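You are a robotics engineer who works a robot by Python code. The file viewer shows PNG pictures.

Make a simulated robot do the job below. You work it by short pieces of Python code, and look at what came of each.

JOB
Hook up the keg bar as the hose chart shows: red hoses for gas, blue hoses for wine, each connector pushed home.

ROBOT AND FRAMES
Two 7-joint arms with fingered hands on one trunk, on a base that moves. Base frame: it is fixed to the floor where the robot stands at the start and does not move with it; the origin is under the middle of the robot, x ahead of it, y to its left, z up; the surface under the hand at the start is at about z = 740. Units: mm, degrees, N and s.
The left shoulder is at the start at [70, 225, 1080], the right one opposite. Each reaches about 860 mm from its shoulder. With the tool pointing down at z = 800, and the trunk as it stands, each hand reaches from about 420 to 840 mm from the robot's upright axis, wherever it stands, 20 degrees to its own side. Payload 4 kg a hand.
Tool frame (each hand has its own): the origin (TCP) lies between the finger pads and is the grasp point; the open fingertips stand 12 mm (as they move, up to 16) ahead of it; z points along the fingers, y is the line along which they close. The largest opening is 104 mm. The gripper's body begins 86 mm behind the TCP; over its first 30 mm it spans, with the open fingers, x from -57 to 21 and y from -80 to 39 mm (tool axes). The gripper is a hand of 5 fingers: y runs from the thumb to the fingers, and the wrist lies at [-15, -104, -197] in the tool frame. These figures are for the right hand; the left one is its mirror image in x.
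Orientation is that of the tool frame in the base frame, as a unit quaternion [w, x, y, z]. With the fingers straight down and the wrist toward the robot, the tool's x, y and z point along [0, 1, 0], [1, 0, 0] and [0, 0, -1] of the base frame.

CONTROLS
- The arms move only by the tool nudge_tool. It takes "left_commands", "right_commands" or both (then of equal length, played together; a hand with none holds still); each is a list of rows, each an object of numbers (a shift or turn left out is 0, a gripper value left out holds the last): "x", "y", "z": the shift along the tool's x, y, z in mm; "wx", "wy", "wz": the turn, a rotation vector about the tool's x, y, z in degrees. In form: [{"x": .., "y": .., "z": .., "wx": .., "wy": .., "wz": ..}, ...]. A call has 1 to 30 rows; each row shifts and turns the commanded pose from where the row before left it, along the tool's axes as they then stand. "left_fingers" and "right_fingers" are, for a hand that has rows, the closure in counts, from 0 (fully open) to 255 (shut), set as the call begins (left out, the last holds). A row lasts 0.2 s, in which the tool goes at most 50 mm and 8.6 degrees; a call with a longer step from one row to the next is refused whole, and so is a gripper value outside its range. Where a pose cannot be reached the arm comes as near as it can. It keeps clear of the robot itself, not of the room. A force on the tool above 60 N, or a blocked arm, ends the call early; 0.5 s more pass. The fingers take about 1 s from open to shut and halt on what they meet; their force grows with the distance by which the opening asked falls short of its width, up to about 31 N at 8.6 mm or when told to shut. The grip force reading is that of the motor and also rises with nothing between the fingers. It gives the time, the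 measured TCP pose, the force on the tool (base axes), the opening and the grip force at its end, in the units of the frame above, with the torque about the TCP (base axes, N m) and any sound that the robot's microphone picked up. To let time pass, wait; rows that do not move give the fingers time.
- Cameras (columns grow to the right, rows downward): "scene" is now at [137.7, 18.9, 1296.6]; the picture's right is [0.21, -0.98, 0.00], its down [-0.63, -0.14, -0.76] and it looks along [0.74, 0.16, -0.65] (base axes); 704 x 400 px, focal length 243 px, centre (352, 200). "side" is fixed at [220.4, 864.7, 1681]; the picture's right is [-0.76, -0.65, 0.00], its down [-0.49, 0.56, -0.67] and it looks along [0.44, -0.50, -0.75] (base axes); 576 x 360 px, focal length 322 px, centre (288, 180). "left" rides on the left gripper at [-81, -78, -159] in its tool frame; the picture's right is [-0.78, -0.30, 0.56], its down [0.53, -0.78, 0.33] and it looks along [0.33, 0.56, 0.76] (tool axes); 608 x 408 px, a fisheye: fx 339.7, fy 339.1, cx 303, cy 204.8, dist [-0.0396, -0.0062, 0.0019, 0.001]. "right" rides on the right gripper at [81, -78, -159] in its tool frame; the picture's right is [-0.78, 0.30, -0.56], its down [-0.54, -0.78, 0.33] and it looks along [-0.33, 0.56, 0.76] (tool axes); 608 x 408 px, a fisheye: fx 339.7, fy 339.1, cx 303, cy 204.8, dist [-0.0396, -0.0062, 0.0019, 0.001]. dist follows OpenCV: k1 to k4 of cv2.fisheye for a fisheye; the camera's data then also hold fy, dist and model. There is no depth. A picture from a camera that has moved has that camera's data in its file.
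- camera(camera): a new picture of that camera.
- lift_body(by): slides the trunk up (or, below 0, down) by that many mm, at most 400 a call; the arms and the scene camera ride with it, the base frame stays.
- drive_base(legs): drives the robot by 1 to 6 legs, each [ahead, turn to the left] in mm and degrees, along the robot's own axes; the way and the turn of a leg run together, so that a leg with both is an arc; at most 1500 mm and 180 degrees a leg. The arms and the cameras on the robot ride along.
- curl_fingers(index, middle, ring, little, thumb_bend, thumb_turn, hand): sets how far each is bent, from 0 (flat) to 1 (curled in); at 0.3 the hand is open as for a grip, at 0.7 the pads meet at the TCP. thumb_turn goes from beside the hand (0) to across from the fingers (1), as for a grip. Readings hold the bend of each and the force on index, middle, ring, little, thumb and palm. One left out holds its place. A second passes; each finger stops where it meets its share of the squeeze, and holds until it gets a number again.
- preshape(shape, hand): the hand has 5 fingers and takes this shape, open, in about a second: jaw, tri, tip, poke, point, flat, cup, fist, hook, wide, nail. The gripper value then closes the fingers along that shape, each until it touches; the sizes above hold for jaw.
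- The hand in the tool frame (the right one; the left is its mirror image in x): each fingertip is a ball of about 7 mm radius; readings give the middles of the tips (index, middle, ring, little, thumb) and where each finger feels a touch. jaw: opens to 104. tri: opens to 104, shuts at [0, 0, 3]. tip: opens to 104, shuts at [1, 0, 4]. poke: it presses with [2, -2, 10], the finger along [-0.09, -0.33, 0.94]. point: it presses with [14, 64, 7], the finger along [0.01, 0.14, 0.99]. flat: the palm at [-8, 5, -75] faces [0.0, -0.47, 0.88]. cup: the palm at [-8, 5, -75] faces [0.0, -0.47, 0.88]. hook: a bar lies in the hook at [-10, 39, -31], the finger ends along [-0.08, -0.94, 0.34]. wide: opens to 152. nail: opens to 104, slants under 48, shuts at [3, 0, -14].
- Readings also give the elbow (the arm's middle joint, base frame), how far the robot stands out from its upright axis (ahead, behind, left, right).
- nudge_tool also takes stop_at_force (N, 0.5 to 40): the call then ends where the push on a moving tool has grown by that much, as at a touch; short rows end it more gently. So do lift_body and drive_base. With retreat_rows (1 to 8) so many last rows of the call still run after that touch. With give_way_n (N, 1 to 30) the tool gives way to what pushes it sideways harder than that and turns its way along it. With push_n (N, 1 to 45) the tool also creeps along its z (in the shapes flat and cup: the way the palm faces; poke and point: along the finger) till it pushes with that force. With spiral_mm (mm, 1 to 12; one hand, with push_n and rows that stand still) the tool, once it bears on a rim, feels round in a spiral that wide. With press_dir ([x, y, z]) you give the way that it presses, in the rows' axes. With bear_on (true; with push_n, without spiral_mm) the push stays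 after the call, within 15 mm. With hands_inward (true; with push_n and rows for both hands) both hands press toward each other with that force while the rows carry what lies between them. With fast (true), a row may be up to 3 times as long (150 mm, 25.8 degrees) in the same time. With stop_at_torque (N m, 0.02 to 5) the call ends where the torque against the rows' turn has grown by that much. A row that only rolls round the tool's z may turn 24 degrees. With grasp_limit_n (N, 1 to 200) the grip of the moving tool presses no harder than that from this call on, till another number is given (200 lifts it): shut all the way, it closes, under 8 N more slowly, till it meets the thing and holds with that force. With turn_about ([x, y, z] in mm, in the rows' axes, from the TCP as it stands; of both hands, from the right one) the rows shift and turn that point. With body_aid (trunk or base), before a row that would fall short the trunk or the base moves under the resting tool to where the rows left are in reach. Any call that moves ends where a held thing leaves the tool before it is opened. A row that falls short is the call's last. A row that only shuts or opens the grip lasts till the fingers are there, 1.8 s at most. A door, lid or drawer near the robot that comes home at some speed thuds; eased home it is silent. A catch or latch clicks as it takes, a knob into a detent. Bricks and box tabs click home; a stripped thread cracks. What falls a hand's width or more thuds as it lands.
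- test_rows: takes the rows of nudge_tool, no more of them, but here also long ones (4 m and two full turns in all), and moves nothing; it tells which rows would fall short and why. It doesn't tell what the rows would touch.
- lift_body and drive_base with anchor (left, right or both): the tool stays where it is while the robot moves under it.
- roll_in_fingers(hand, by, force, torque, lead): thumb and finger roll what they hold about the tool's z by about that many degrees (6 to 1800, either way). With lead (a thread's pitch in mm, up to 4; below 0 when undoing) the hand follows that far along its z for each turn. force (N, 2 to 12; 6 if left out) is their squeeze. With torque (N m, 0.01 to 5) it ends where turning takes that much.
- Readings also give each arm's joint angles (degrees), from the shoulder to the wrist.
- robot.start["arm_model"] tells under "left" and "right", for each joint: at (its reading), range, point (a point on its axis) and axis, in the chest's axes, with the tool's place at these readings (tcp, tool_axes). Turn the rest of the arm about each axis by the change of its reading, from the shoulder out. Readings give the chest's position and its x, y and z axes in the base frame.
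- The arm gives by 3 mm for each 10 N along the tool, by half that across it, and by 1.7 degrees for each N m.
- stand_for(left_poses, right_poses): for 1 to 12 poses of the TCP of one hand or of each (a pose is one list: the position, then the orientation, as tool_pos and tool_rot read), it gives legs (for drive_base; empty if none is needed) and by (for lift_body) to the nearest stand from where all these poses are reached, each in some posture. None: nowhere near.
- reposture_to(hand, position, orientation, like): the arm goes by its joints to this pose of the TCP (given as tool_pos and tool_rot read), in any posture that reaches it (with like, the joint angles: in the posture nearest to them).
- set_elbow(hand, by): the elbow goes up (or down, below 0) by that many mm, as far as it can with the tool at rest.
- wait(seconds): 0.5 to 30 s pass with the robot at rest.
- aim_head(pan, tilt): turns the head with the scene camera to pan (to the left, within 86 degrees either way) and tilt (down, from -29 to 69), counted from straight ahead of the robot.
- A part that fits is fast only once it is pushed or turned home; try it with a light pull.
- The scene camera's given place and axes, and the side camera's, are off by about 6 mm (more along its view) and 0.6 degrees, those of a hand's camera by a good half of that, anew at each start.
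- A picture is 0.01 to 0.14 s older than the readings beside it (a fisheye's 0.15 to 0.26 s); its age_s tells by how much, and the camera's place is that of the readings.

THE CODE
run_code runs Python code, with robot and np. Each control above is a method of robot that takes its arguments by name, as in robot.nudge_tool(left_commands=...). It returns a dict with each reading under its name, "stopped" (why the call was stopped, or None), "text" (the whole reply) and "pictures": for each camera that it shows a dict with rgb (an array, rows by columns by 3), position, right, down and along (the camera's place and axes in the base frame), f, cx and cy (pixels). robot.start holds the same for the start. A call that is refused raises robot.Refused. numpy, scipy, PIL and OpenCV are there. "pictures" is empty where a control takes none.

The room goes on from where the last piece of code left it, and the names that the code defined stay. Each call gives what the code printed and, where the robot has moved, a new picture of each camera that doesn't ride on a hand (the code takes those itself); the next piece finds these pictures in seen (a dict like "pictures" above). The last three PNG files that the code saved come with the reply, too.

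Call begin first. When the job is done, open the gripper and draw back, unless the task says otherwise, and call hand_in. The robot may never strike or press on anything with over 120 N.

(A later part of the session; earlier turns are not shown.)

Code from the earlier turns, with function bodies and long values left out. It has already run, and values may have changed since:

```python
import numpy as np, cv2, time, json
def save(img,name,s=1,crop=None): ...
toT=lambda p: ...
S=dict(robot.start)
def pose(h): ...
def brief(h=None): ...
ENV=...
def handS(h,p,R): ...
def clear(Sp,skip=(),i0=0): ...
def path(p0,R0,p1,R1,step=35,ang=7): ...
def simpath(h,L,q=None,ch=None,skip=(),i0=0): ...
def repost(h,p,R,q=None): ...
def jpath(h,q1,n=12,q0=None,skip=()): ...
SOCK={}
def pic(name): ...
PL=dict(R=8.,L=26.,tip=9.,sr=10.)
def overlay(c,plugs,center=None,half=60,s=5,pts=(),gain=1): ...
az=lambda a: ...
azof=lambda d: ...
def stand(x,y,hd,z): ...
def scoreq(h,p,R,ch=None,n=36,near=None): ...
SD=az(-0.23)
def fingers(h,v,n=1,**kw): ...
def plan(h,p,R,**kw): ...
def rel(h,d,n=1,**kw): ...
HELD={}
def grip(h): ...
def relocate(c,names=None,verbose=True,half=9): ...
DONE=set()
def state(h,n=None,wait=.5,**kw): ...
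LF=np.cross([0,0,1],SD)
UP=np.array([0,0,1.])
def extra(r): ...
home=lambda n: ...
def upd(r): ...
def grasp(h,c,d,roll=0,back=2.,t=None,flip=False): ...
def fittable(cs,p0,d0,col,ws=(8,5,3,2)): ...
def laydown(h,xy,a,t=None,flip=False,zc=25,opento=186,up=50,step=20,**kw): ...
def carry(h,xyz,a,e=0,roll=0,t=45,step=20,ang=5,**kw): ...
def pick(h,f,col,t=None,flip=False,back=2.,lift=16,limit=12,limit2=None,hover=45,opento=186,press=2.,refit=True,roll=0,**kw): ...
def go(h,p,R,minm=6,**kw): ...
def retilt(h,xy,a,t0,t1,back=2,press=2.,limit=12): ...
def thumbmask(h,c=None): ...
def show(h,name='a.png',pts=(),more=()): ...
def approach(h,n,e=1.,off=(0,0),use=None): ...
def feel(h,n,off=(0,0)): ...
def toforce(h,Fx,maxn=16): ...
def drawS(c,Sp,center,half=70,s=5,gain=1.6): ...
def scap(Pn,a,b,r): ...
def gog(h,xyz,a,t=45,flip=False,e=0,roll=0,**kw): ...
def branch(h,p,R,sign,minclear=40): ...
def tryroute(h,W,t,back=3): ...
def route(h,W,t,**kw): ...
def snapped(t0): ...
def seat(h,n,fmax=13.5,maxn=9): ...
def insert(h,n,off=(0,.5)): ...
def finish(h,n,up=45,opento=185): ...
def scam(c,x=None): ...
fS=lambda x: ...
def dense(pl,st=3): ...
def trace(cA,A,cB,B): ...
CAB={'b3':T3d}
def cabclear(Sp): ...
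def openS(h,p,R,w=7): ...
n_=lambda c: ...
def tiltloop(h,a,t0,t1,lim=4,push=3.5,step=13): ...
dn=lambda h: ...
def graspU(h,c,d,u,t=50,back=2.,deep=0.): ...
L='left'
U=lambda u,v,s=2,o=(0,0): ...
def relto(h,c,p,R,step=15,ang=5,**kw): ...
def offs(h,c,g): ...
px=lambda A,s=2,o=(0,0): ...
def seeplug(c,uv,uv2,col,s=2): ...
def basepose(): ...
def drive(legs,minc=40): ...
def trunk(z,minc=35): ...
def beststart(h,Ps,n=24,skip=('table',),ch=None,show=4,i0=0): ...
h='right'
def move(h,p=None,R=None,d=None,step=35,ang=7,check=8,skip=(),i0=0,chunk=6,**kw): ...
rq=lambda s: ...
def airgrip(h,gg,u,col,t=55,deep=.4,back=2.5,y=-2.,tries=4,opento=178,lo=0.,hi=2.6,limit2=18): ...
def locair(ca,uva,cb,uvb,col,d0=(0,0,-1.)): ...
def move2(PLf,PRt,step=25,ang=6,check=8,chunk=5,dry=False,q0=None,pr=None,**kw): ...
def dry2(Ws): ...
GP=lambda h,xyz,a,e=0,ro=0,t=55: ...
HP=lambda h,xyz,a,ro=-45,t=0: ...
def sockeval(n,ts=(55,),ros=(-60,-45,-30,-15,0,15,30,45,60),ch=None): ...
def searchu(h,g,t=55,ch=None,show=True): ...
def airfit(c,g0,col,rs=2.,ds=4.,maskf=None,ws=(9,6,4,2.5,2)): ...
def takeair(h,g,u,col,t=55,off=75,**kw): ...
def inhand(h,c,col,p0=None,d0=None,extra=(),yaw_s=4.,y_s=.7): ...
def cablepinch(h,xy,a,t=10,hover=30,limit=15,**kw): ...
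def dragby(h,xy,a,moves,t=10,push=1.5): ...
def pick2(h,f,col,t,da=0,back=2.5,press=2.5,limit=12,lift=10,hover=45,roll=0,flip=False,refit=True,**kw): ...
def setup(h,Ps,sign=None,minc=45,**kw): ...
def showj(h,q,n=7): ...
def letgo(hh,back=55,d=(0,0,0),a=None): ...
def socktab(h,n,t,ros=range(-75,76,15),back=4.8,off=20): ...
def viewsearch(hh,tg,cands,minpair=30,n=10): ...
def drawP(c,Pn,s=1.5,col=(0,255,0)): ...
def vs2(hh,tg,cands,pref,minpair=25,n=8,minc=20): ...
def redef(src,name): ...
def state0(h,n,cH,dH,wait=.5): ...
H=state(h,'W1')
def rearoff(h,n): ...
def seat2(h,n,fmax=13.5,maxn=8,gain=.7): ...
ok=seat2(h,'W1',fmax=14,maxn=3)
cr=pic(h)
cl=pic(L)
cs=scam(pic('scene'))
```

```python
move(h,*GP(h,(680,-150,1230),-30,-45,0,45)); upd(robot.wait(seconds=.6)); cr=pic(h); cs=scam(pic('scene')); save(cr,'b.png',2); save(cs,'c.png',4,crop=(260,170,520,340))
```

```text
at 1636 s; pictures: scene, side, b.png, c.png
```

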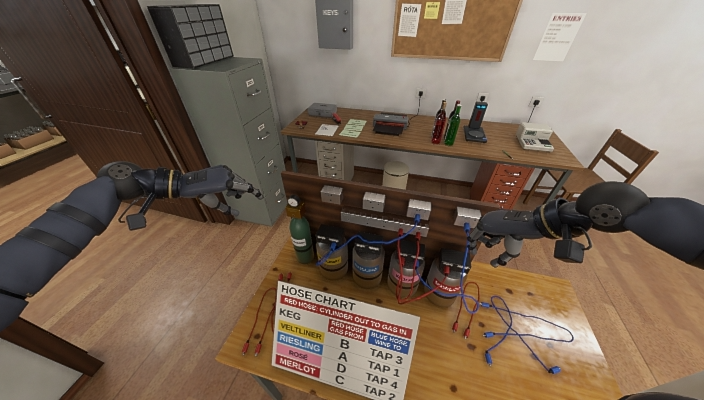

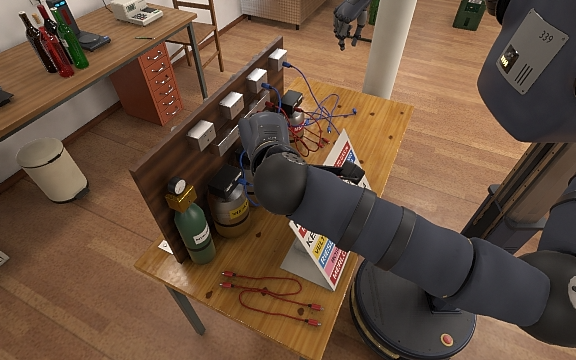

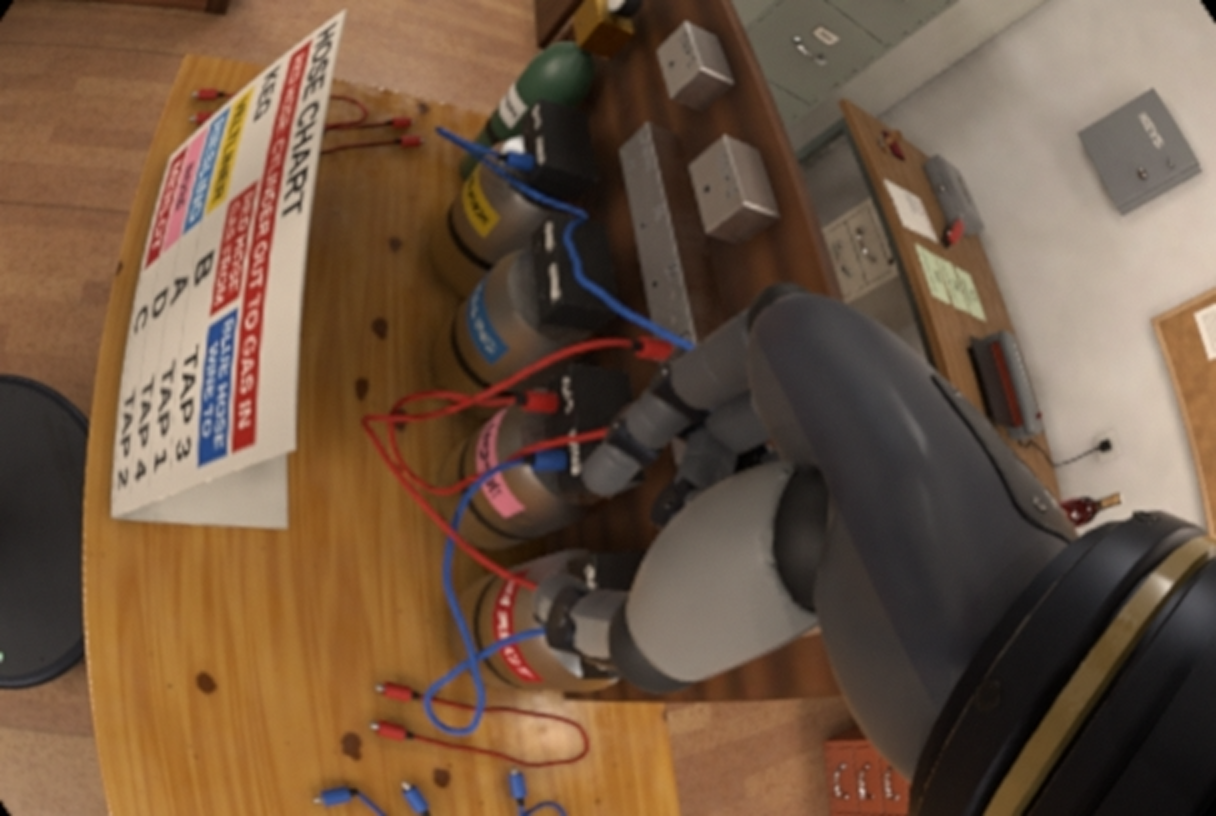

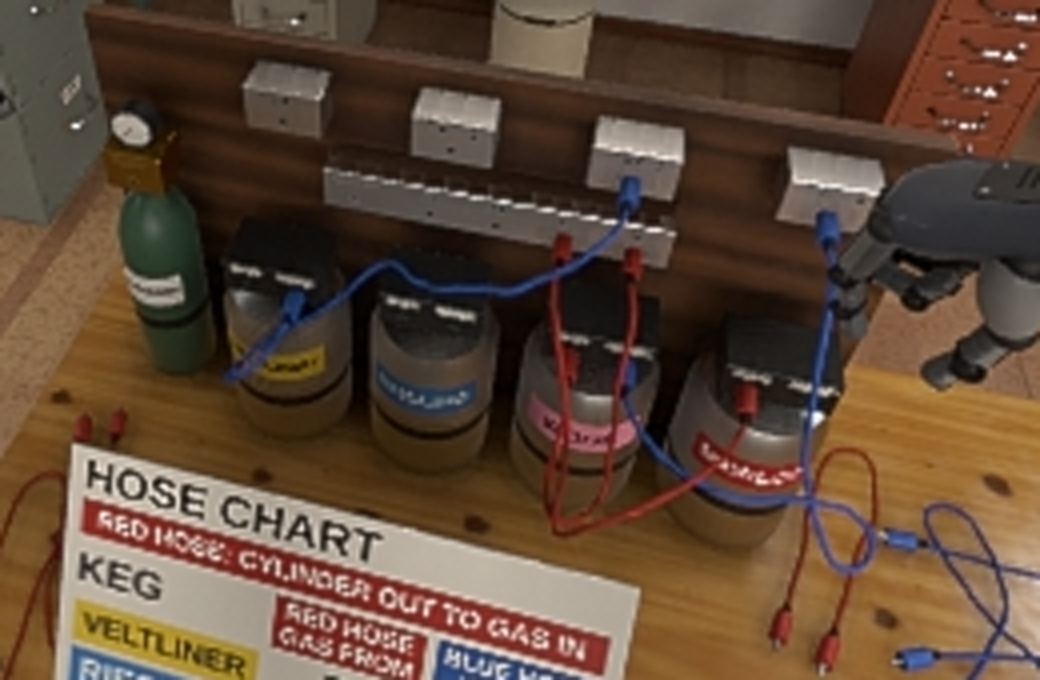

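```python
o4=(260,170)
b1L=[U(u,v,2) for u,v in [(790,260),(810,254),(832,268),(850,298),(860,340),(858,385),(856,420),(845,455),(828,485),(825,510),(838,538),(860,563),(878,590),(890,622),(912,640),(938,646),(944,625),(930,598),(905,590),(880,592)]]
b1S=[U(u,v,4,o4) for u,v in [(627,205),(620,225),(600,250),(575,268),(540,278),(510,292),(470,292),(430,290),(410,278),(390,264),(365,277),(340,298),(300,327),(265,355),(230,380),(255,350),(285,320)]]
T_=trace(cl,b1L,cs,b1S); print(T_[::4].round().astype(int).tolist()); CAB['b1']=T_
r4L=[U(u,v,2) for u,v in [(830,347),(860,335),(900,333),(950,336),(990,348),(1020,352),(1040,340),(1040,315),(1020,280),(990,260),(960,257),(940,262)]]
r4S=[U(u,v,4,o4) for u,v in [(561,258),(557,300),(561,360),(564,420),(558,470),(555,515),(565,530),(600,525),(650,503),(700,478),(730,450),(745,418)]]
T_=trace(cl,r4L,cs,r4S); print(T_[::4].round().astype(int).tolist()); CAB['r4']=T_
def socktab2(h,n,t,ros=(-45,-30,-15,0,15,30,45),back=5,off=15,ch=None):
    for ro in ros:
        P=grasp(h,home(n)[0],SD,ro,t=t,back=back); A=handS(h,*P); A2=handS(h,P[0]-SD*off,P[1]); B=np.vstack([A,A2])
        cc=cabclear(B); k=min(cc,key=lambda k:cc[k][0])
        print(n,t,ro,min(clear(A,('plugs',),i0=2),clear(A2,('plugs',),i0=2)),'cab',k,cc[k][0],cc[k][1]%20,'score',round(scoreq(h,*P,n=18,ch=ch)[0]))
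for n,t in [('A',50),('G2',40),('W2',40),('B',50)]: socktab2(h,n,t)
```

```text
[[876, -18, 1115], [842, -6, 1108], [825, 17, 1089], [815, 47, 1075], [818, 66, 1055], [830, 83, 1036], [833, 110, 1025], [839, 137, 1018], [859, 154, 1003], [870, 178, 996], [873, 196, 974], [857, 215, 958], [839, 235, 945], [829, 255, 927], [814, 273, 912], [775, 289, 923], [749, 284, 953], [757, 272, 973], [791, 262, 968]]
[[883, 24, 1032], [846, 23, 1031], [820, 16, 1014], [796, 9, 994], [773, 2, 970], [751, 0, 945], [725, -3, 923], [698, -12, 928], [691, -25, 955], [704, -55, 968], [736, -97, 970], [784, -132, 965]]
A 50 -45 (15.4, 'taps', 7) cab b1 -17 15 score 44
A 50 -30 (15.3, 'taps', 7) cab b1 -16 15 score 45
A 50 -15 (15.2, 'taps', 7) cab b1 7 15 score 45
A 50 0 (15.1, 'taps', 7) cab b1 25 10 score 45
A 50 15 (19.9, 'taps', 7) cab b1 25 0 score 45
A 50 30 (20.5, 'mani', 6) cab b1 22 0 score 45
A 50 45 (15.3, 'mani', 7) cab b1 16 2 score 37
G2 40 -45 (1.4, 'chart', 18) cab r4 -7 17 score 9
G2 40 -30 (-12.4, 'chart', 18) cab b1 -1 7 score 29
G2 40 -15 (-11.7, 'chart', 18) cab b1 14 7 score 45
G2 40 0 (8.2, 'chart', 18) cab b1 28 9 score 45
G2 40 15 (20.3, 'heads', 10) cab b1 31 10 score 45
G2 40 30 (20.3, 'heads', 10) cab b1 26 10 score 40
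G2 40 45 (12.3, 'heads', 7) cab b1 25 10 score 29
W2 40 -45 (1.1, 'chart', 18) cab r4 -12 17 score 19
W2 40 -30 (-12.7, 'chart', 18) cab b1 -6 7 score 33
W2 40 -15 (-11.7, 'chart', 18) cab b1 -2 7 score 45
W2 40 0 (8.2, 'chart', 18) cab b1 0 7 score 45
W2 40 15 (14.8, 'heads', 6) cab b1 0 7 score 45
W2 40 30 (11.8, 'heads', 6) cab b1 13 7 score 45
W2 40 45 (3.6, 'heads', 7) cab b1 22 7 score 39
B 50 -45 (22.0, 'mani', 2) cab b1 -13 13 score 45
B 50 -30 (22.0, 'mani', 2) cab b1 -15 14 score 45
B 50 -15 (16.3, 'taps', 7) cab b1 -11 12 score 45
B 50 0 (15.4, 'taps', 7) cab b1 -9 12 score 45
B 50 15 (15.3, 'taps', 7) cab b1 4 11 score 45
B 50 30 (17.4, 'taps', 7) cab b1 7 3 score 45
B 50 45 (15.6, 'mani', 7) cab b1 -1 3 score 45
at 1636 s; pictures: none, as the robot has not moved
```

```python
f1=seeplug(cr,(393,731),(420,738),'r'); f2=seeplug(cr,(398,691),(425,697),'r')
for hd in (-15,-5,5):
  for z in (1250,1300):
    ch=stand(172,1,hd,z)
    print(hd,z,[ (t,rq(scoreq(h,*grasp(h,f1[0],-f1[1],t=t,back=0),ch=ch,n=18))) for t in (10,45)])
P=grasp(h,f1[0],-f1[1],t=45,back=0); print(clear(openS(h,*P),('table',)),cabclear(openS(h,*P)),clear(openS(h,*P),i0=2))
for hd in (-15,0):
    ch=stand(172,1,hd,1436)
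    for xy in [(610,-290),(620,-200),(600,-120)]:
        print(hd,xy,rq(scoreq(h,*GP(h,(*xy,1270),-20,-40,0,45),ch=ch,n=18)),[rq(scoreq(L,*graspU(L,(xy[0]+40,xy[1],1150),(0,0,-1.),az(a),t=0,back=0,deep=15),ch=ch,n=18)) for a in(100,125)])
```

```text
[ 744.5 -262.5  747.9] 158.4 0.36 22
[ 755.9 -223.6  747.9] 165.0 0.48 23
-15 1250 [(10, (44, [63, 21, -99, 48, -55, 36, 95])), (45, (45, [48, 32, -88, 73, 12, -9, -7]))]
-15 1300 [(10, (29, [62, 12, -113, 31, -28, 37, 75])), (45, (45, [42, 26, -83, 61, 24, -2, -26]))]
-5 1250 [(10, (45, [31, 24, -28, 62, 66, -61, -76])), (45, (45, [41, 45, -81, 82, -8, -12, 13]))]
-5 1300 [(10, (45, [54, 32, -92, 50, -55, 32, 90])), (45, (45, [35, 39, -77, 71, -28, -6, 28]))]
5 1250 [(10, (45, [18, 32, -14, 73, 66, -62, -74])), (45, (45, [26, 56, -68, 89, -20, -14, 24]))]
5 1300 [(10, (45, [19, 28, -14, 62, 67, -58, -82])), (45, (45, [23, 49, -65, 78, -42, -10, 42]))]
(77.5, 'kegs', 2) {'b3': (60, 13), 'r3': (185, 4), 'b1': (366, 8), 'r4': (170, 8)} (9.6, 'table', 2)
-15 (610, -290) (38, [90, 57, -83, 106, 111, -64, -41]) [(33, [42, 10, -87, 86, 127, 51, 11]), (19, [44, -4, -94, 78, 134, 84, 9])]
-15 (620, -200) (35, [76, 43, -65, 109, 94, -72, -24]) [(44, [22, 21, -64, 99, 120, 34, -2]), (34, [29, 11, -78, 95, 121, 74, 0])]
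-15 (600, -120) (30, [66, 29, -54, 114, 80, -82, -10]) [(33, [11, 32, -55, 111, 116, 29, 0]), (35, [24, 24, -78, 109, 118, 74, 0])]
0 (610, -290) (27, [48, 77, -35, 117, 106, -72, -37]) [(18, [43, -5, -91, 73, 124, 41, 14]), (5, [31, -18, -83, 64, 117, 63, 4])]
0 (620, -200) (22, [52, 60, -36, 122, 91, -79, -19]) [(33, [43, 10, -89, 88, 123, 39, 13]), (22, [32, -1, -84, 84, 121, 65, 1])]
0 (600, -120) (17, [50, 43, -34, 127, 78, -90, -5]) [(43, [23, 21, -68, 101, 120, 24, -1]), (36, [30, 13, -85, 99, 121, 66, 0])]
at 1636 s; pictures: none, as the robot has not moved
```

```python
move(h,*GP(h,(660,-100,1230),0,-20,0,45)); drive([[0,-30]]); brief()
PL0=graspU(L,(600,-20,1290),(0,0,-1.),az(105),t=0,back=0,deep=15)
s=plan(L,*PL0)
```

```text
sweep (153.9, 'taps', 1, 'left') to 171 2 -5
base [ 170.1    1.4   -4.9 1438.3] None
left p [ 795.4  101.5 1279.9] F [-0.1  0.4  0.3] gap 60.8 ff [0.0, 0.1, 0.0, 0.1, 0.0, 0.1] q [66, 46, -58, 78, 127, -60, -72] el [ 504.  428. 1350.]
right p [ 542.1 -329.6 1232.1] F [-0.3 -0.2  0.1] gap 28.8 ff [0.1, 0.0, 0.1, 0.0, 0.0, 0.0] q [53, 99, -60, 140, 80, -38, -26] el [ 174. -558. 1468.]
left plan {'ok': True, 'clear': (162.1, 'taps', 1), 'self': 77, 'pair': 237, 'margin': 6, 'q': array([ 17.3,  41.9, -54.2, 138.1, 151.4,  40.8, -27.3])} best (5.931914978438726, array([ 18.3,  42.4, -55.2, 138.1, 150.7,  41.2, -26. ]))
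at 1641 s; pictures: scene, side
```

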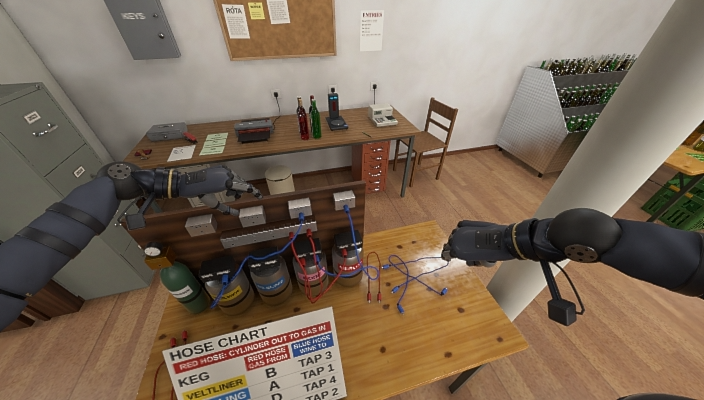

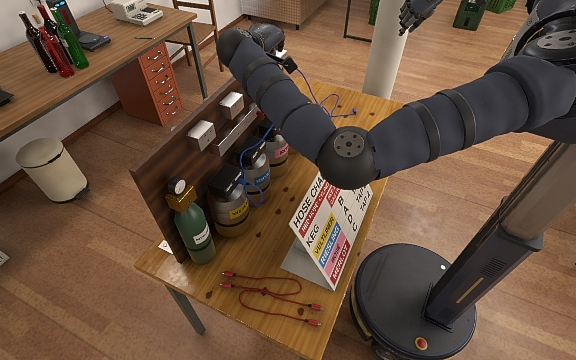

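```python
PL0=graspU(L,(700,-20,1280),(0,0,-1.),az(100),t=0,back=0,deep=15); s=plan(L,*PL0)
if s['ok'] and s['margin']>10: move(L,*PL0,step=45)
brief(L)
fr=(f1[0],-f1[1]); a0=azof(fr[1]); P=grasp(h,fr[0],fr[1],t=45,back=0)
ch=stand(*basepose()[:3],1300)
Ps=[GP(h,(650,-290,950),a0,0,0,45),(P[0]+[0,0,45],P[1]),P,GP(h,(660,-280,800),a0,0,0,45),GP(h,(600,-250,1000),a0,-10,0,45),GP(h,(620,-200,1130),-20,-30,0,45)]
o=beststart(h,Ps,ch=ch)
```

```text
left plan {'ok': True, 'clear': (157.6, 'taps', 1), 'self': 171, 'pair': 274, 'margin': 5, 'q': array([ 33.7,  43.3, -57.2, 119. , 159.5,  24.2, -19.6])} best (25.002954816583895, array([ 68.6,  48.6, -99.1, 119. , 136.3,  39. ,  23.2]))
left p [ 795.4  101.5 1279.9] F [-0.1  0.4  0.3] gap 60.8 ff [0.0, 0.1, 0.0, 0.1, 0.0, 0.1] q [66, 46, -58, 78, 127, -60, -72] el [ 504.  428. 1350.]
13.2 [ 12.  64. -39. 121.  30. -31. -28.] (79.9, 'kegs', 7) mg 9 self 141 [ 48.  49. -32. 125.  78. -84. -21.] 
13.1 [ 40.  71. -74. 121.  13. -26.  -2.] (79.9, 'kegs', 7) mg 9 self 141 [ 72.  61. -63. 125.  85. -65. -18.] 
13.1 [ -0.  53. -21. 121.  39. -38. -48.] (79.9, 'kegs', 7) mg 9 self 138 [ 42.  40. -22. 125.  73. -93. -24.] 
13.0 [ -5.  41.  -9. 121.  43. -47. -63.] (79.9, 'kegs', 7) mg 9 self 113 [  39.   33.  -16.  125.   69. -101.  -27.]
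at 1641 s; pictures: none, as the robot has not moved
```

```python
sc_,q=scoreq(L,*PL0); print(sc_,q); showj(L,q)
Ps=[GP(h,(690,-300,950),a0,0,0,45),(P[0]+[0,0,45],P[1]),P,GP(h,(670,-280,800),a0,0,0,45),GP(h,(670,-260,980),a0,-15,0,45),GP(h,(680,-210,1130),-20,-30,0,45)]
o=beststart(h,Ps,ch=ch)
```

```text
25.002954816583895 [  6.5   8.9 -15.5 119.   41.8 -36.1  65.3]
((144.6, 'plugs', 7), 39, 237) [([793, 101, 1281], [0.2, -0.5, -0.9]), ([759, 39, 1240], [0.0, -0.5, -0.9]), ([728, -15, 1221], [-0.1, -0.6, -0.8]), ([705, -55, 1221], [-0.2, -0.7, -0.7]), ([693, -76, 1237], [-0.2, -0.8, -0.5]), ([694, -69, 1260], [-0.0, -1.0, -0.3]), ([702, -31, 1280], [0.2, -1.0, 0.0])]
38.7 [ 41.  67. -69. 114.  27. -24. -16.] (79.9, 'kegs', 7) mg 26 self 158 [ 75.  56. -66. 112.  88. -64. -27.] 
38.6 [ 18.  60. -40. 114.  40. -31. -39.] (79.9, 'kegs', 7) mg 26 self 149 [ 54.  45. -36. 112.  77. -83. -29.] 
32.6 [  7.  50. -23. 114.  45. -40. -55.] (79.9, 'kegs', 7) mg 22 self 133 [ 47.  36. -25. 112.  71. -93. -32.] 
31.8 [   7.   50.  -23.  114. -135.   40.  125.] (79.9, 'kegs', 7) mg 22 self 133 [  47.   36.  -25.  112. -109.   93.  148.]
at 1641 s; pictures: none, as the robot has not moved
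```

```python
q=np.array([68.6,48.6,-99.1,119.,136.3,39.,23.2]); j=jpath(L,q,n=16); print(j)
assert j[0][0]>60 and j[1]>20 and j[2]>60
repost(L,*PL0,q); trunk(1300); setup(h,Ps)
move(h,P[0]+[0,0,70],P[1]); upd(robot.wait(seconds=.5)); cr=pic(h); save(cr,'a.png',2); save(overlay(cr,[fr],half=50,s=5),'b.png')
```

```text
((155.6, 'taps', 1), 194, 273)
chest 1300.0 None
setup 39 [ 40.  67. -69. 114.  27. -24. -16.] ((152.5, 'kegs', 2), 160, 245) (79.9, 'kegs', 7) 26
right p [ 684.9 -298.5  950.7] F [ 0.6 -0.3 -0.1] gap 28.8 ff [0.0, 0.0, 0.1, 0.0, 0.0, 0.1] q [40, 67, -68, 114, 26, -25, -15] el [ 295. -530. 1195.]
at 1650 s; pictures: scene, side, a.png, b.png
```

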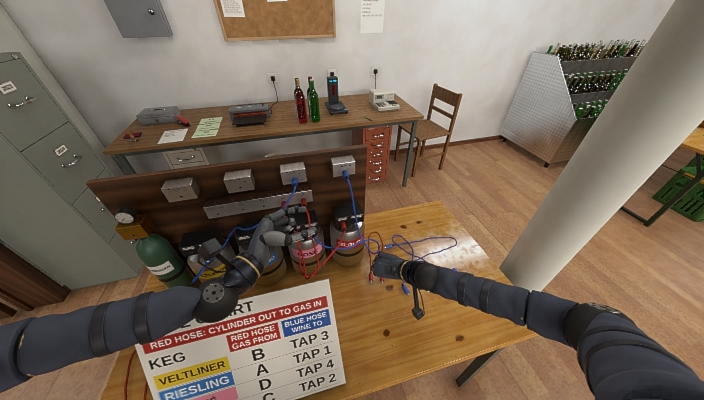

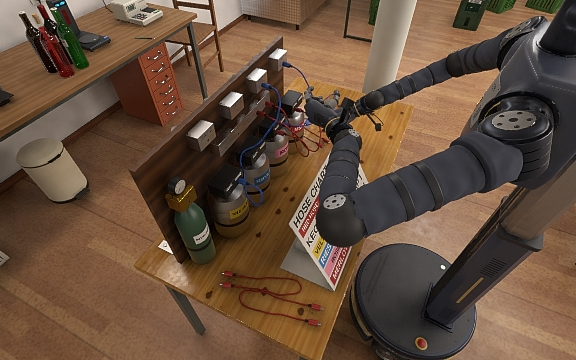

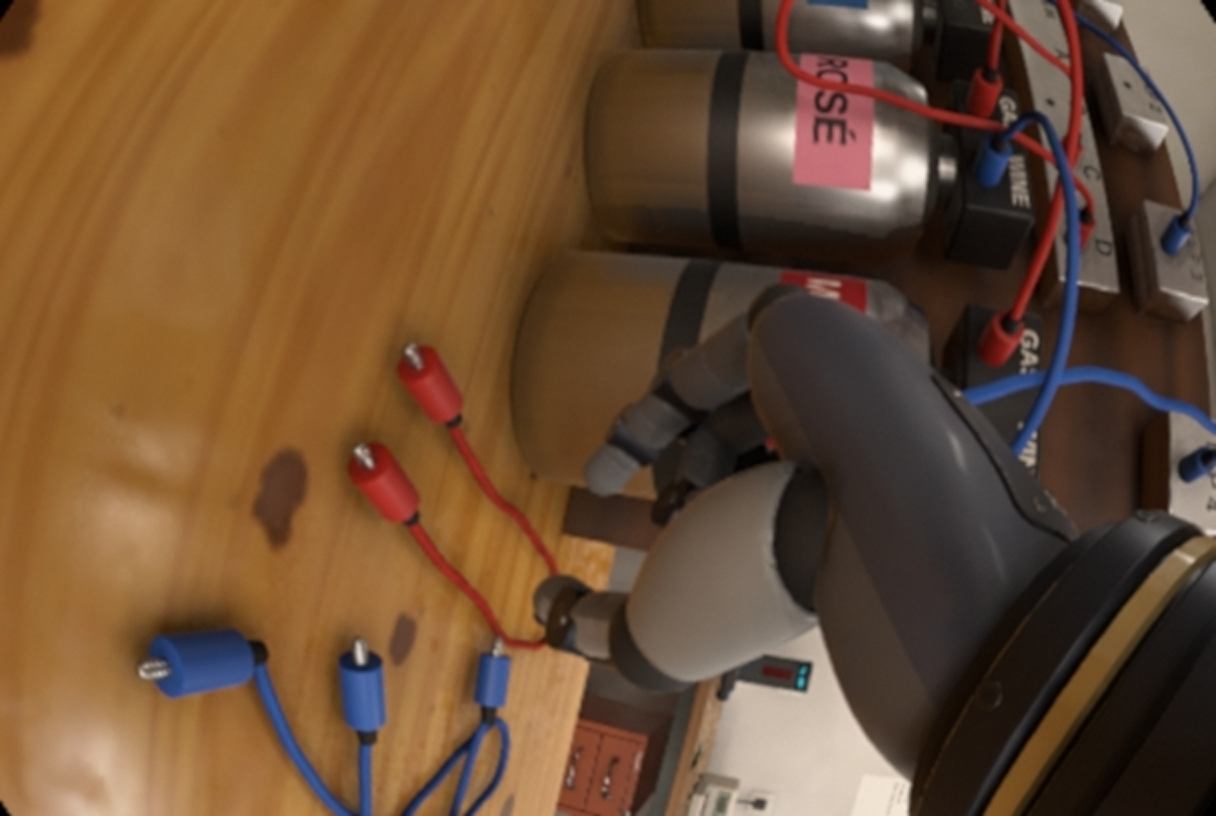

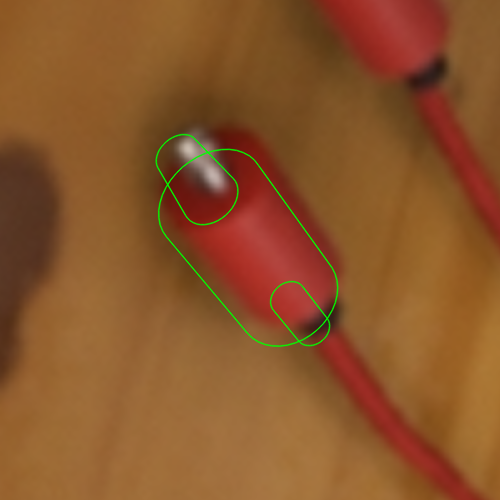

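```python
fr=fittable([cr],fr[0],fr[1],'r',(8,5,3,2)); print(fr[0],azof(fr[1]),fr[2],len(fr[3][0]))
pick2(h,fr,'r',45,back=0)
```

```text
[ 744.  -259.9  747.9] -21.517387894803154 0.2250345065739301 64
seen [ 743.4 -259.1  747.9] -21.5 0.2 65 shift [-0.6  0.8  0. ]
touch at [ 741.8 -258.5  751.6] want [ 741.1 -258.2  750.4] [0.1, 0.0, 0.1, 0.0, 0.1, 0.0]
pressed [-0.7 -0.9  2.4] [0.5, 0.1, 0.1, 0.0, 2.5, 0.0]
closed [ 739.9 -257.   750.8] [0.6 0.8 2.8] 10.4 [14.4, 0.0, 0.1, 0.1, 11.2, 0.1] [747.9 748.4]
right t 1659.5 gap 9.1 [5.2, 0.0, 0.1, 0.0, 5.2, 0.0] tips [[1.1, 12.2, 5.9], [-7.4, -1.7, -57.5], [1.3, -14.8, 2.8]] touch [[0.3, 7.8, 4.1], None, None, None, [1.9, -9.2, 4.1]]
inhand n 38 rms 0.15 b 0.02 t 47.4 yaw 0.5 ahead 0.0 deep 0.3 az -20.9 el -2.4 gap 9.1
at 1660 s; pictures: scene, side, pick_right.png
```

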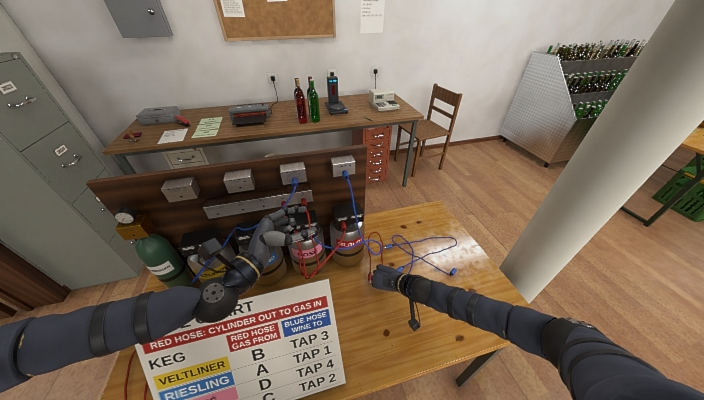

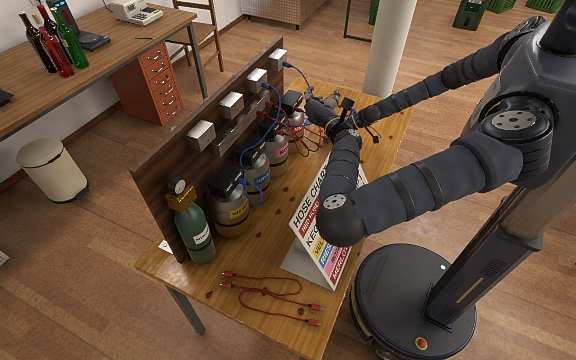

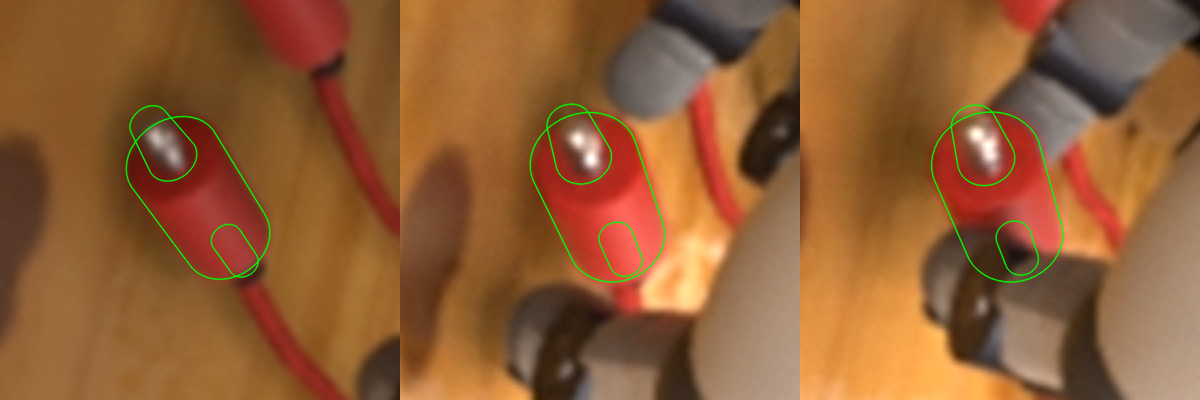

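```python
fingers(h,255,1,grasp_limit_n=17)
route(h,[((590,-300,790),a0,0,0),((610,-295,920),a0,-20,0)],45,step=40,ang=8,skip=('table',))
r=upd(robot.lift_body(by=136)); route(h,[((640,-215,1275),-20,-50,0)],45,step=45,ang=8)
upd(robot.wait(seconds=.8)); H=state(h,wait=0); cr=H['cam']; cl=pic(L); cs=scam(pic('scene')); save(cl,'a.png',1.5); save(cr,'b.png',1.5); save(cs,'c.png',3,crop=(300,150,560,400))
```

```text
at [ 586. -300.  793.] gap 8.8 ff 16.5 q [-6, 54, -40, 104, -2, -11, -15] (185.4, 'table', 20)
at [ 609. -293.  924.] gap 10.4 ff 6.7 q [38, 72, -69, 118, 59, -29, -32] (336.4, 'table', 20)
at [ 641. -213. 1280.] gap 10.3 ff 7.2 q [72, 54, -58, 104, 104, -78, -26] (307.4, 'pillar', 25)
relocate: too few 0
inhand n 30 rms 0.33 b 0.42 t 51.2 yaw -0.7 ahead 0.9 deep -0.1 az -20.9 el -56.3 gap 10.3
at 1669 s; pictures: scene, side, a.png, b.png, c.png
```

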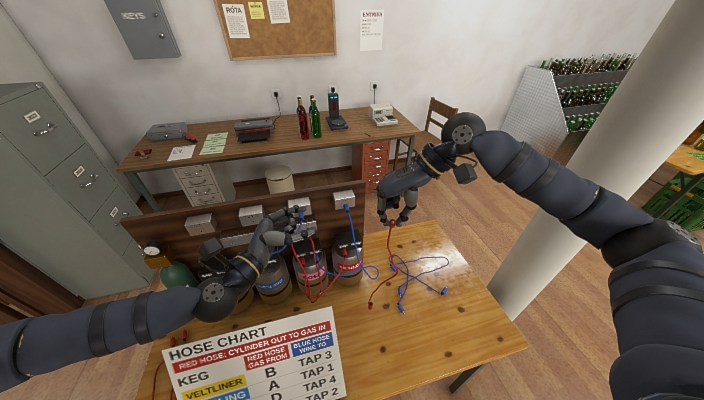

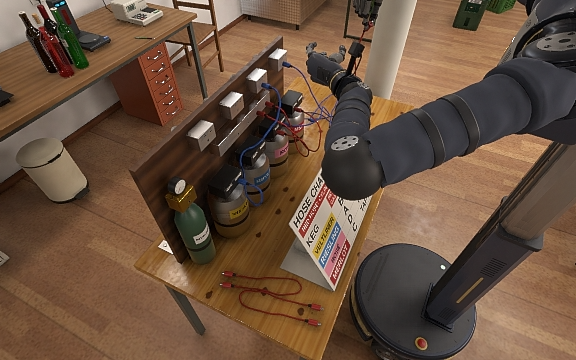

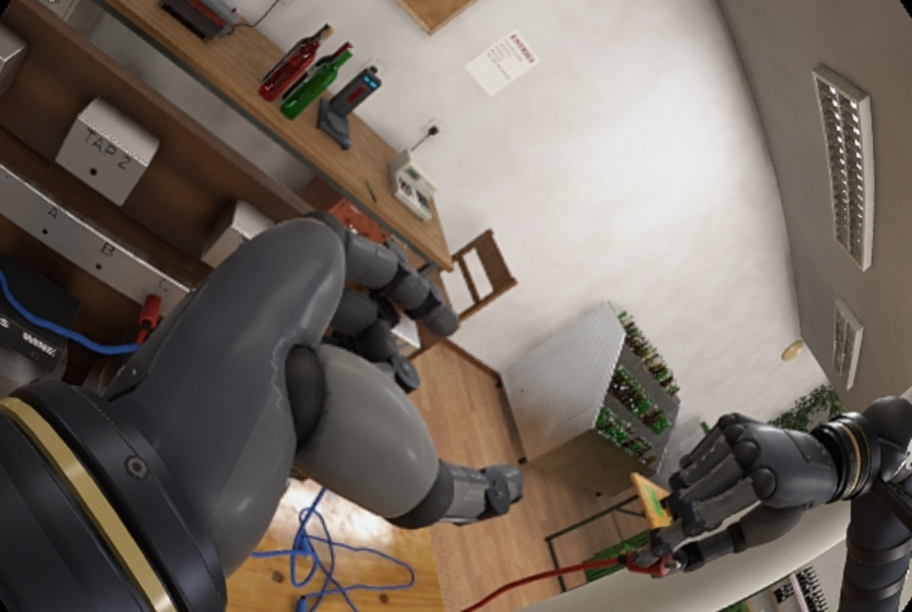

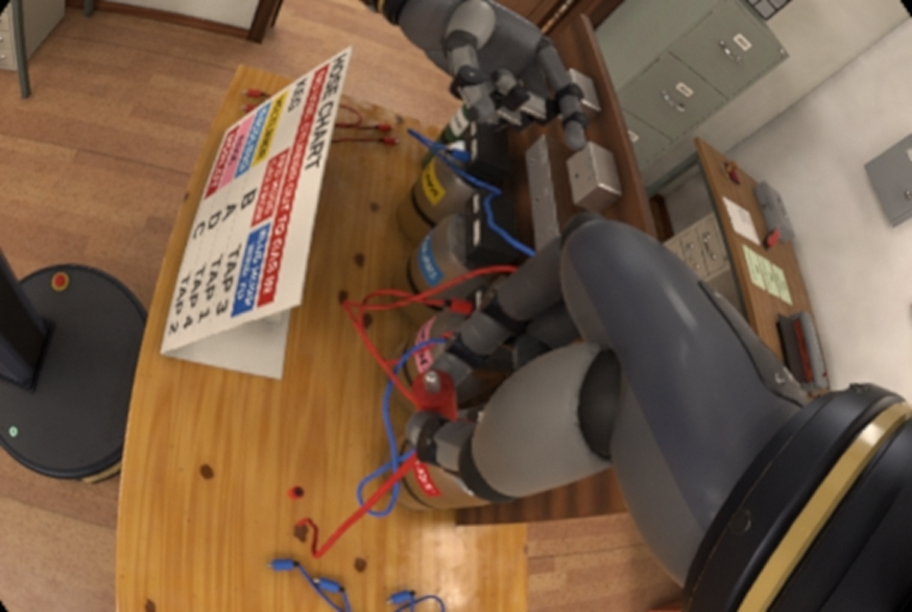

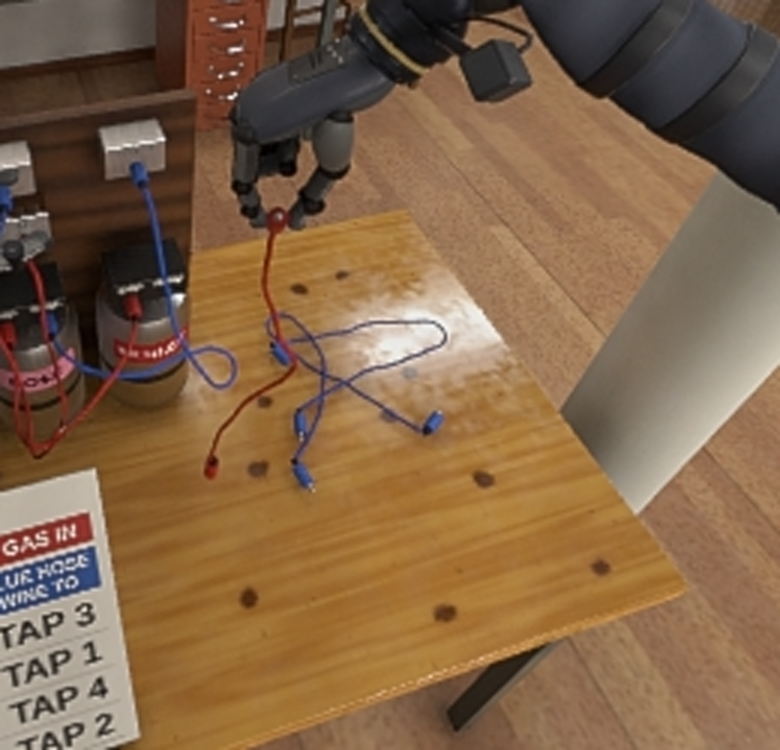

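```python
Sx=[U(u,v,3,(300,150)) for u,v in [(272,236),(267,260),(265,285),(272,310),(283,340),(294,365),(280,382),(245,400),(220,432),(213,455)]]
T1_=trace(cl,[U(u,v,1.5) for u,v in [(625,560),(580,567),(540,575),(505,588),(470,610)]],cs,Sx); print(T1_[::2].round().astype(int).tolist())
T2_=trace(cr,[U(u,v,1.5) for u,v in [(412,462),(380,492),(345,525),(318,553)]],cs,Sx); print(T2_[::2].round().astype(int).tolist()); print(H['p'])
def ringplan(T_,s_at,azs=(90,105,120),hh=L):
    s=np.r_[0,np.cumsum(np.linalg.norm(np.diff(T_,axis=0),axis=1))]; pt=lambda x:np.array([np.interp(x,s,T_[:,k]) for k in range(3)])
    c_=pt(s_at); d_=pt(s_at+15)-pt(s_at-15); d_/=np.linalg.norm(d_); print(c_,d_.round(2))
    for a in azs:
        P=graspU(hh,c_,d_,az(a),t=0,back=0,deep=15.3); P0=(P[0]-P[1][:,2]*70,P[1]); s1=simpath(hh,path(*pose(hh),*P0)); s2=simpath(hh,path(*P0,*P),q=s1['q']); print(a,s1['ok'],s2['ok'],min(s1['clear'],s2['clear']),'pair',min(s1['pair'],s2['pair']),'mg',s1['margin'],s2['margin'],s2['q'].round())
    return c_,d_
cpt,dcab=ringplan(T1_,100)
```

```text
[[647, -214, 1259], [651, -217, 1251], [655, -220, 1243], [657, -220, 1235], [659, -221, 1225], [661, -222, 1216], [663, -222, 1207], [665, -224, 1197], [666, -225, 1187], [666, -225, 1176], [666, -226, 1166], [666, -230, 1154], [663, -233, 1141], [662, -237, 1128]]
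[[670, -226, 1190], [673, -229, 1170], [675, -232, 1151], [676, -236, 1136], [676, -241, 1121], [676, -246, 1103], [675, -252, 1084], [675, -258, 1064], [674, -266, 1045], [673, -274, 1023], [672, -279, 1014]]
[ 640.9 -214.8 1276.7]
[ 666.3 -227.1 1163.8] [-0.  -0.2 -1. ]
90 True True (69.8, 'chart', 15) pair 94 mg 29 34 [ 48.  11. -93.  81. 104.  38.  47.]
105 True True (84.5, 'chart', 13) pair 90 mg 27 30 [ 47.   7. -96.  85. 122.  55.  29.]
120 True True (103.7, 'chart', 8) pair 84 mg 26 23 [ 44.   0. -95.  83. 130.  72.  21.]
at 1669 s; pictures: none, as the robot has not moved
```

```python
def ringpre(c_,d_,a,T_=(),hh=L):
    P=graspU(hh,c_,d_,az(a),t=0,back=0,deep=15.3); P0=(P[0]-P[1][:,2]*60,P[1])
    if abs(S[hh+'_finger_gap']-60)>5: fingers(hh,110,1)
    move(hh,*P0,step=45,ang=8); c=pic(hh); save(drawP(c,list(T_)+[c_]),'a.png'); return P
def ringin(P,hh=L):
    move(hh,*P,step=20); fingers(hh,255,7,grasp_limit_n=15); print('ring gap',S[hh+'_finger_gap']); save(pic(hh),'b.png',1.5)
cpt=cpt+[2,-1,0]; P=ringpre(cpt,dcab,105,T1_[::2]); grip(h)
```

```text
right t 1673.1 gap 10.9 [7.1, 0.0, 0.0, 0.1, 7.1, 0.0] tips [[0.9, 13.4, 3.8], [-8.2, -2.6, -59.5], [-0.1, -13.6, 1.4]] touch [[-0.2, 8.2, 4.2], None, None, None, [0.9, -7.2, 3.0]]
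at 1673 s; pictures: scene, side, a.png
```

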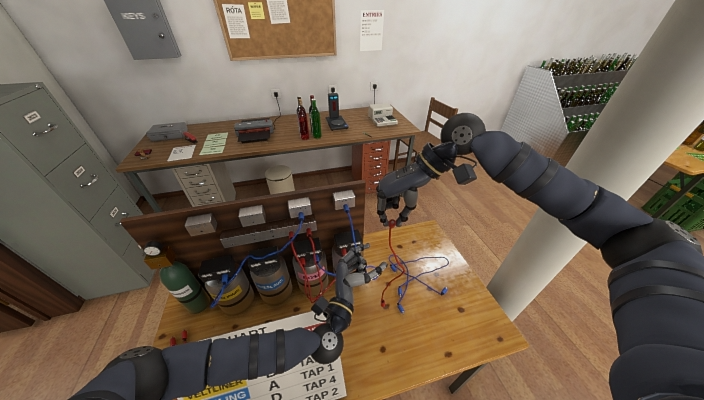

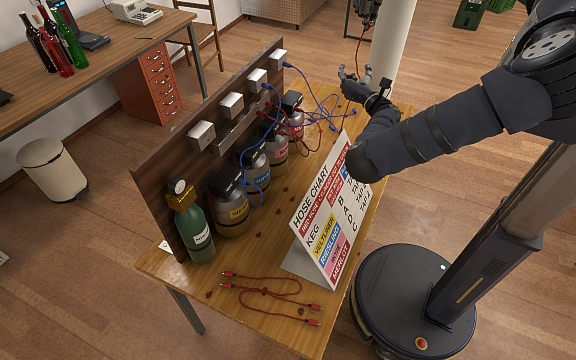

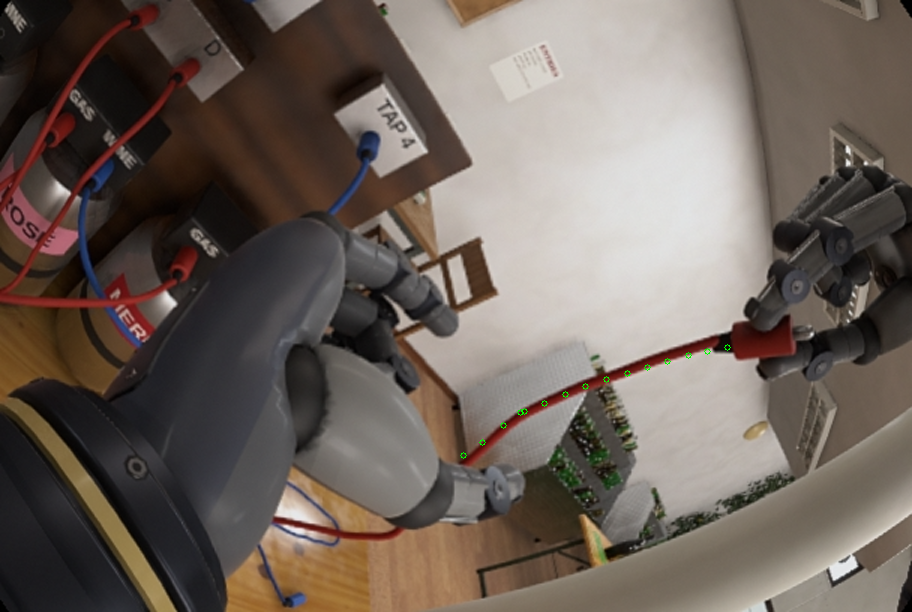

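```python
ringin(P); grip(h)
for Q in [HP(L,(690,-135,1255),45,-30,-15),HP(L,(700,-145,1250),30,-30,-15),HP(L,(680,-125,1255),60,-30,-20)]:
    print(simpath(L,path(*pose(L),*Q)))
```

```text
ring gap 0.1
right t 1681.0 gap 10.9 [7.2, 0.0, 0.1, 0.1, 7.1, 0.1] tips [[0.9, 13.4, 3.8], [-8.2, -2.6, -59.5], [-0.1, -13.6, 1.4]] touch [[-0.6, 8.1, 4.3], None, None, None, [1.5, -6.4, 3.3]]
{'ok': True, 'clear': (113.0, 'chart', 15), 'self': 104, 'pair': 40, 'margin': 1, 'q': array([ 114.9,   17.5, -133.1,  110.9,  162.7,   28.5,  -31.2])}
{'ok': True, 'clear': (109.0, 'chart', 16), 'self': 104, 'pair': 35, 'margin': 27, 'q': array([ 102.2,   24. , -119.7,   98.8,  122.1,    4.6,   -9.1])}
{'ok': False, 'clear': (115.2, 'chart', 15), 'self': 104, 'pair': 5, 'margin': 1, 'q': array([ 124.6,    5.8, -146. ,  117.3,  163. ,   46.2,   -7.4])}
at 1681 s; pictures: scene, side, b.png
```

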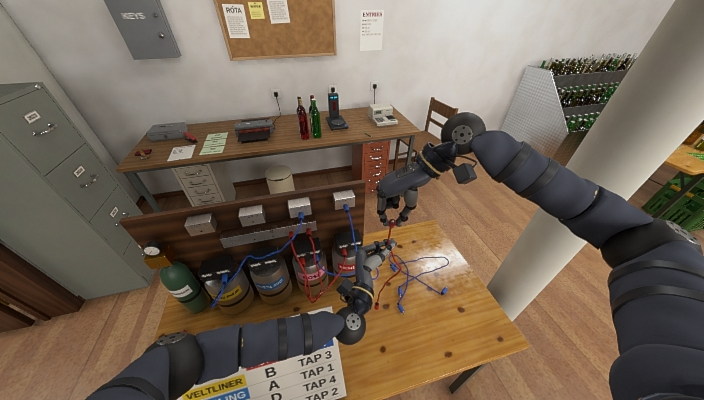

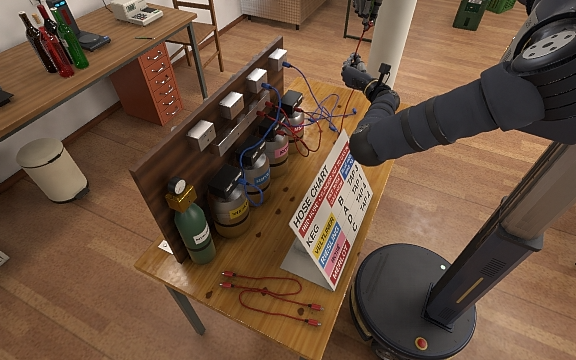

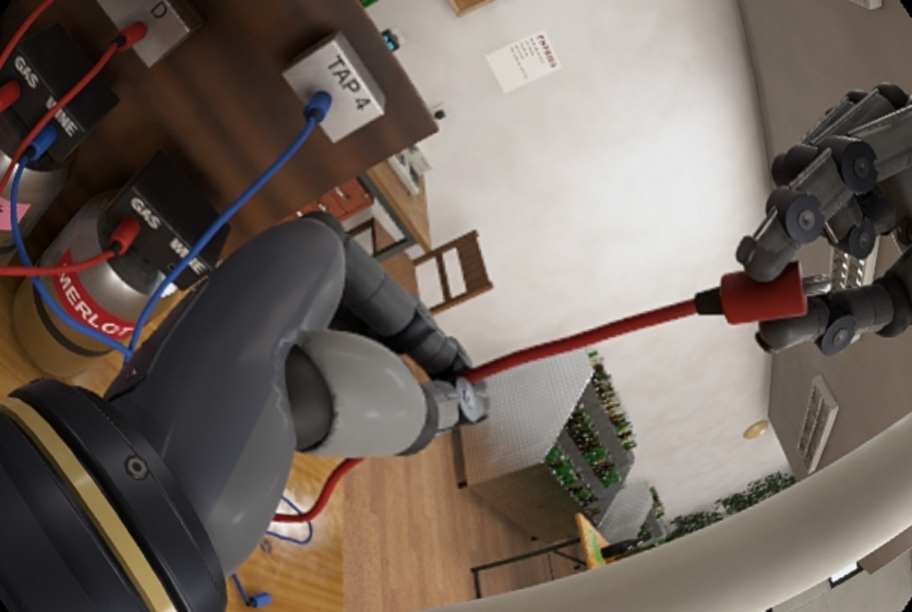

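```python
move(L,*HP(L,(700,-148,1248),28,-30,-12),step=20,ang=6); cr=pic(h); cl=pic(L); save(cr,'a.png',1.5); save(cl,'b.png',1.5); grip(h)
```

```text
right t 1688.9 gap 9.6 [7.3, 0.0, 0.0, 0.0, 6.7, 0.0] tips [[0.6, 13.5, 5.2], [-8.2, -2.6, -59.5], [-2.3, -14.3, 2.0]] touch [[0.0, 8.1, 5.0], None, None, None, [-0.2, -6.9, 3.0]]
at 1689 s; pictures: scene, side, a.png, b.png
```

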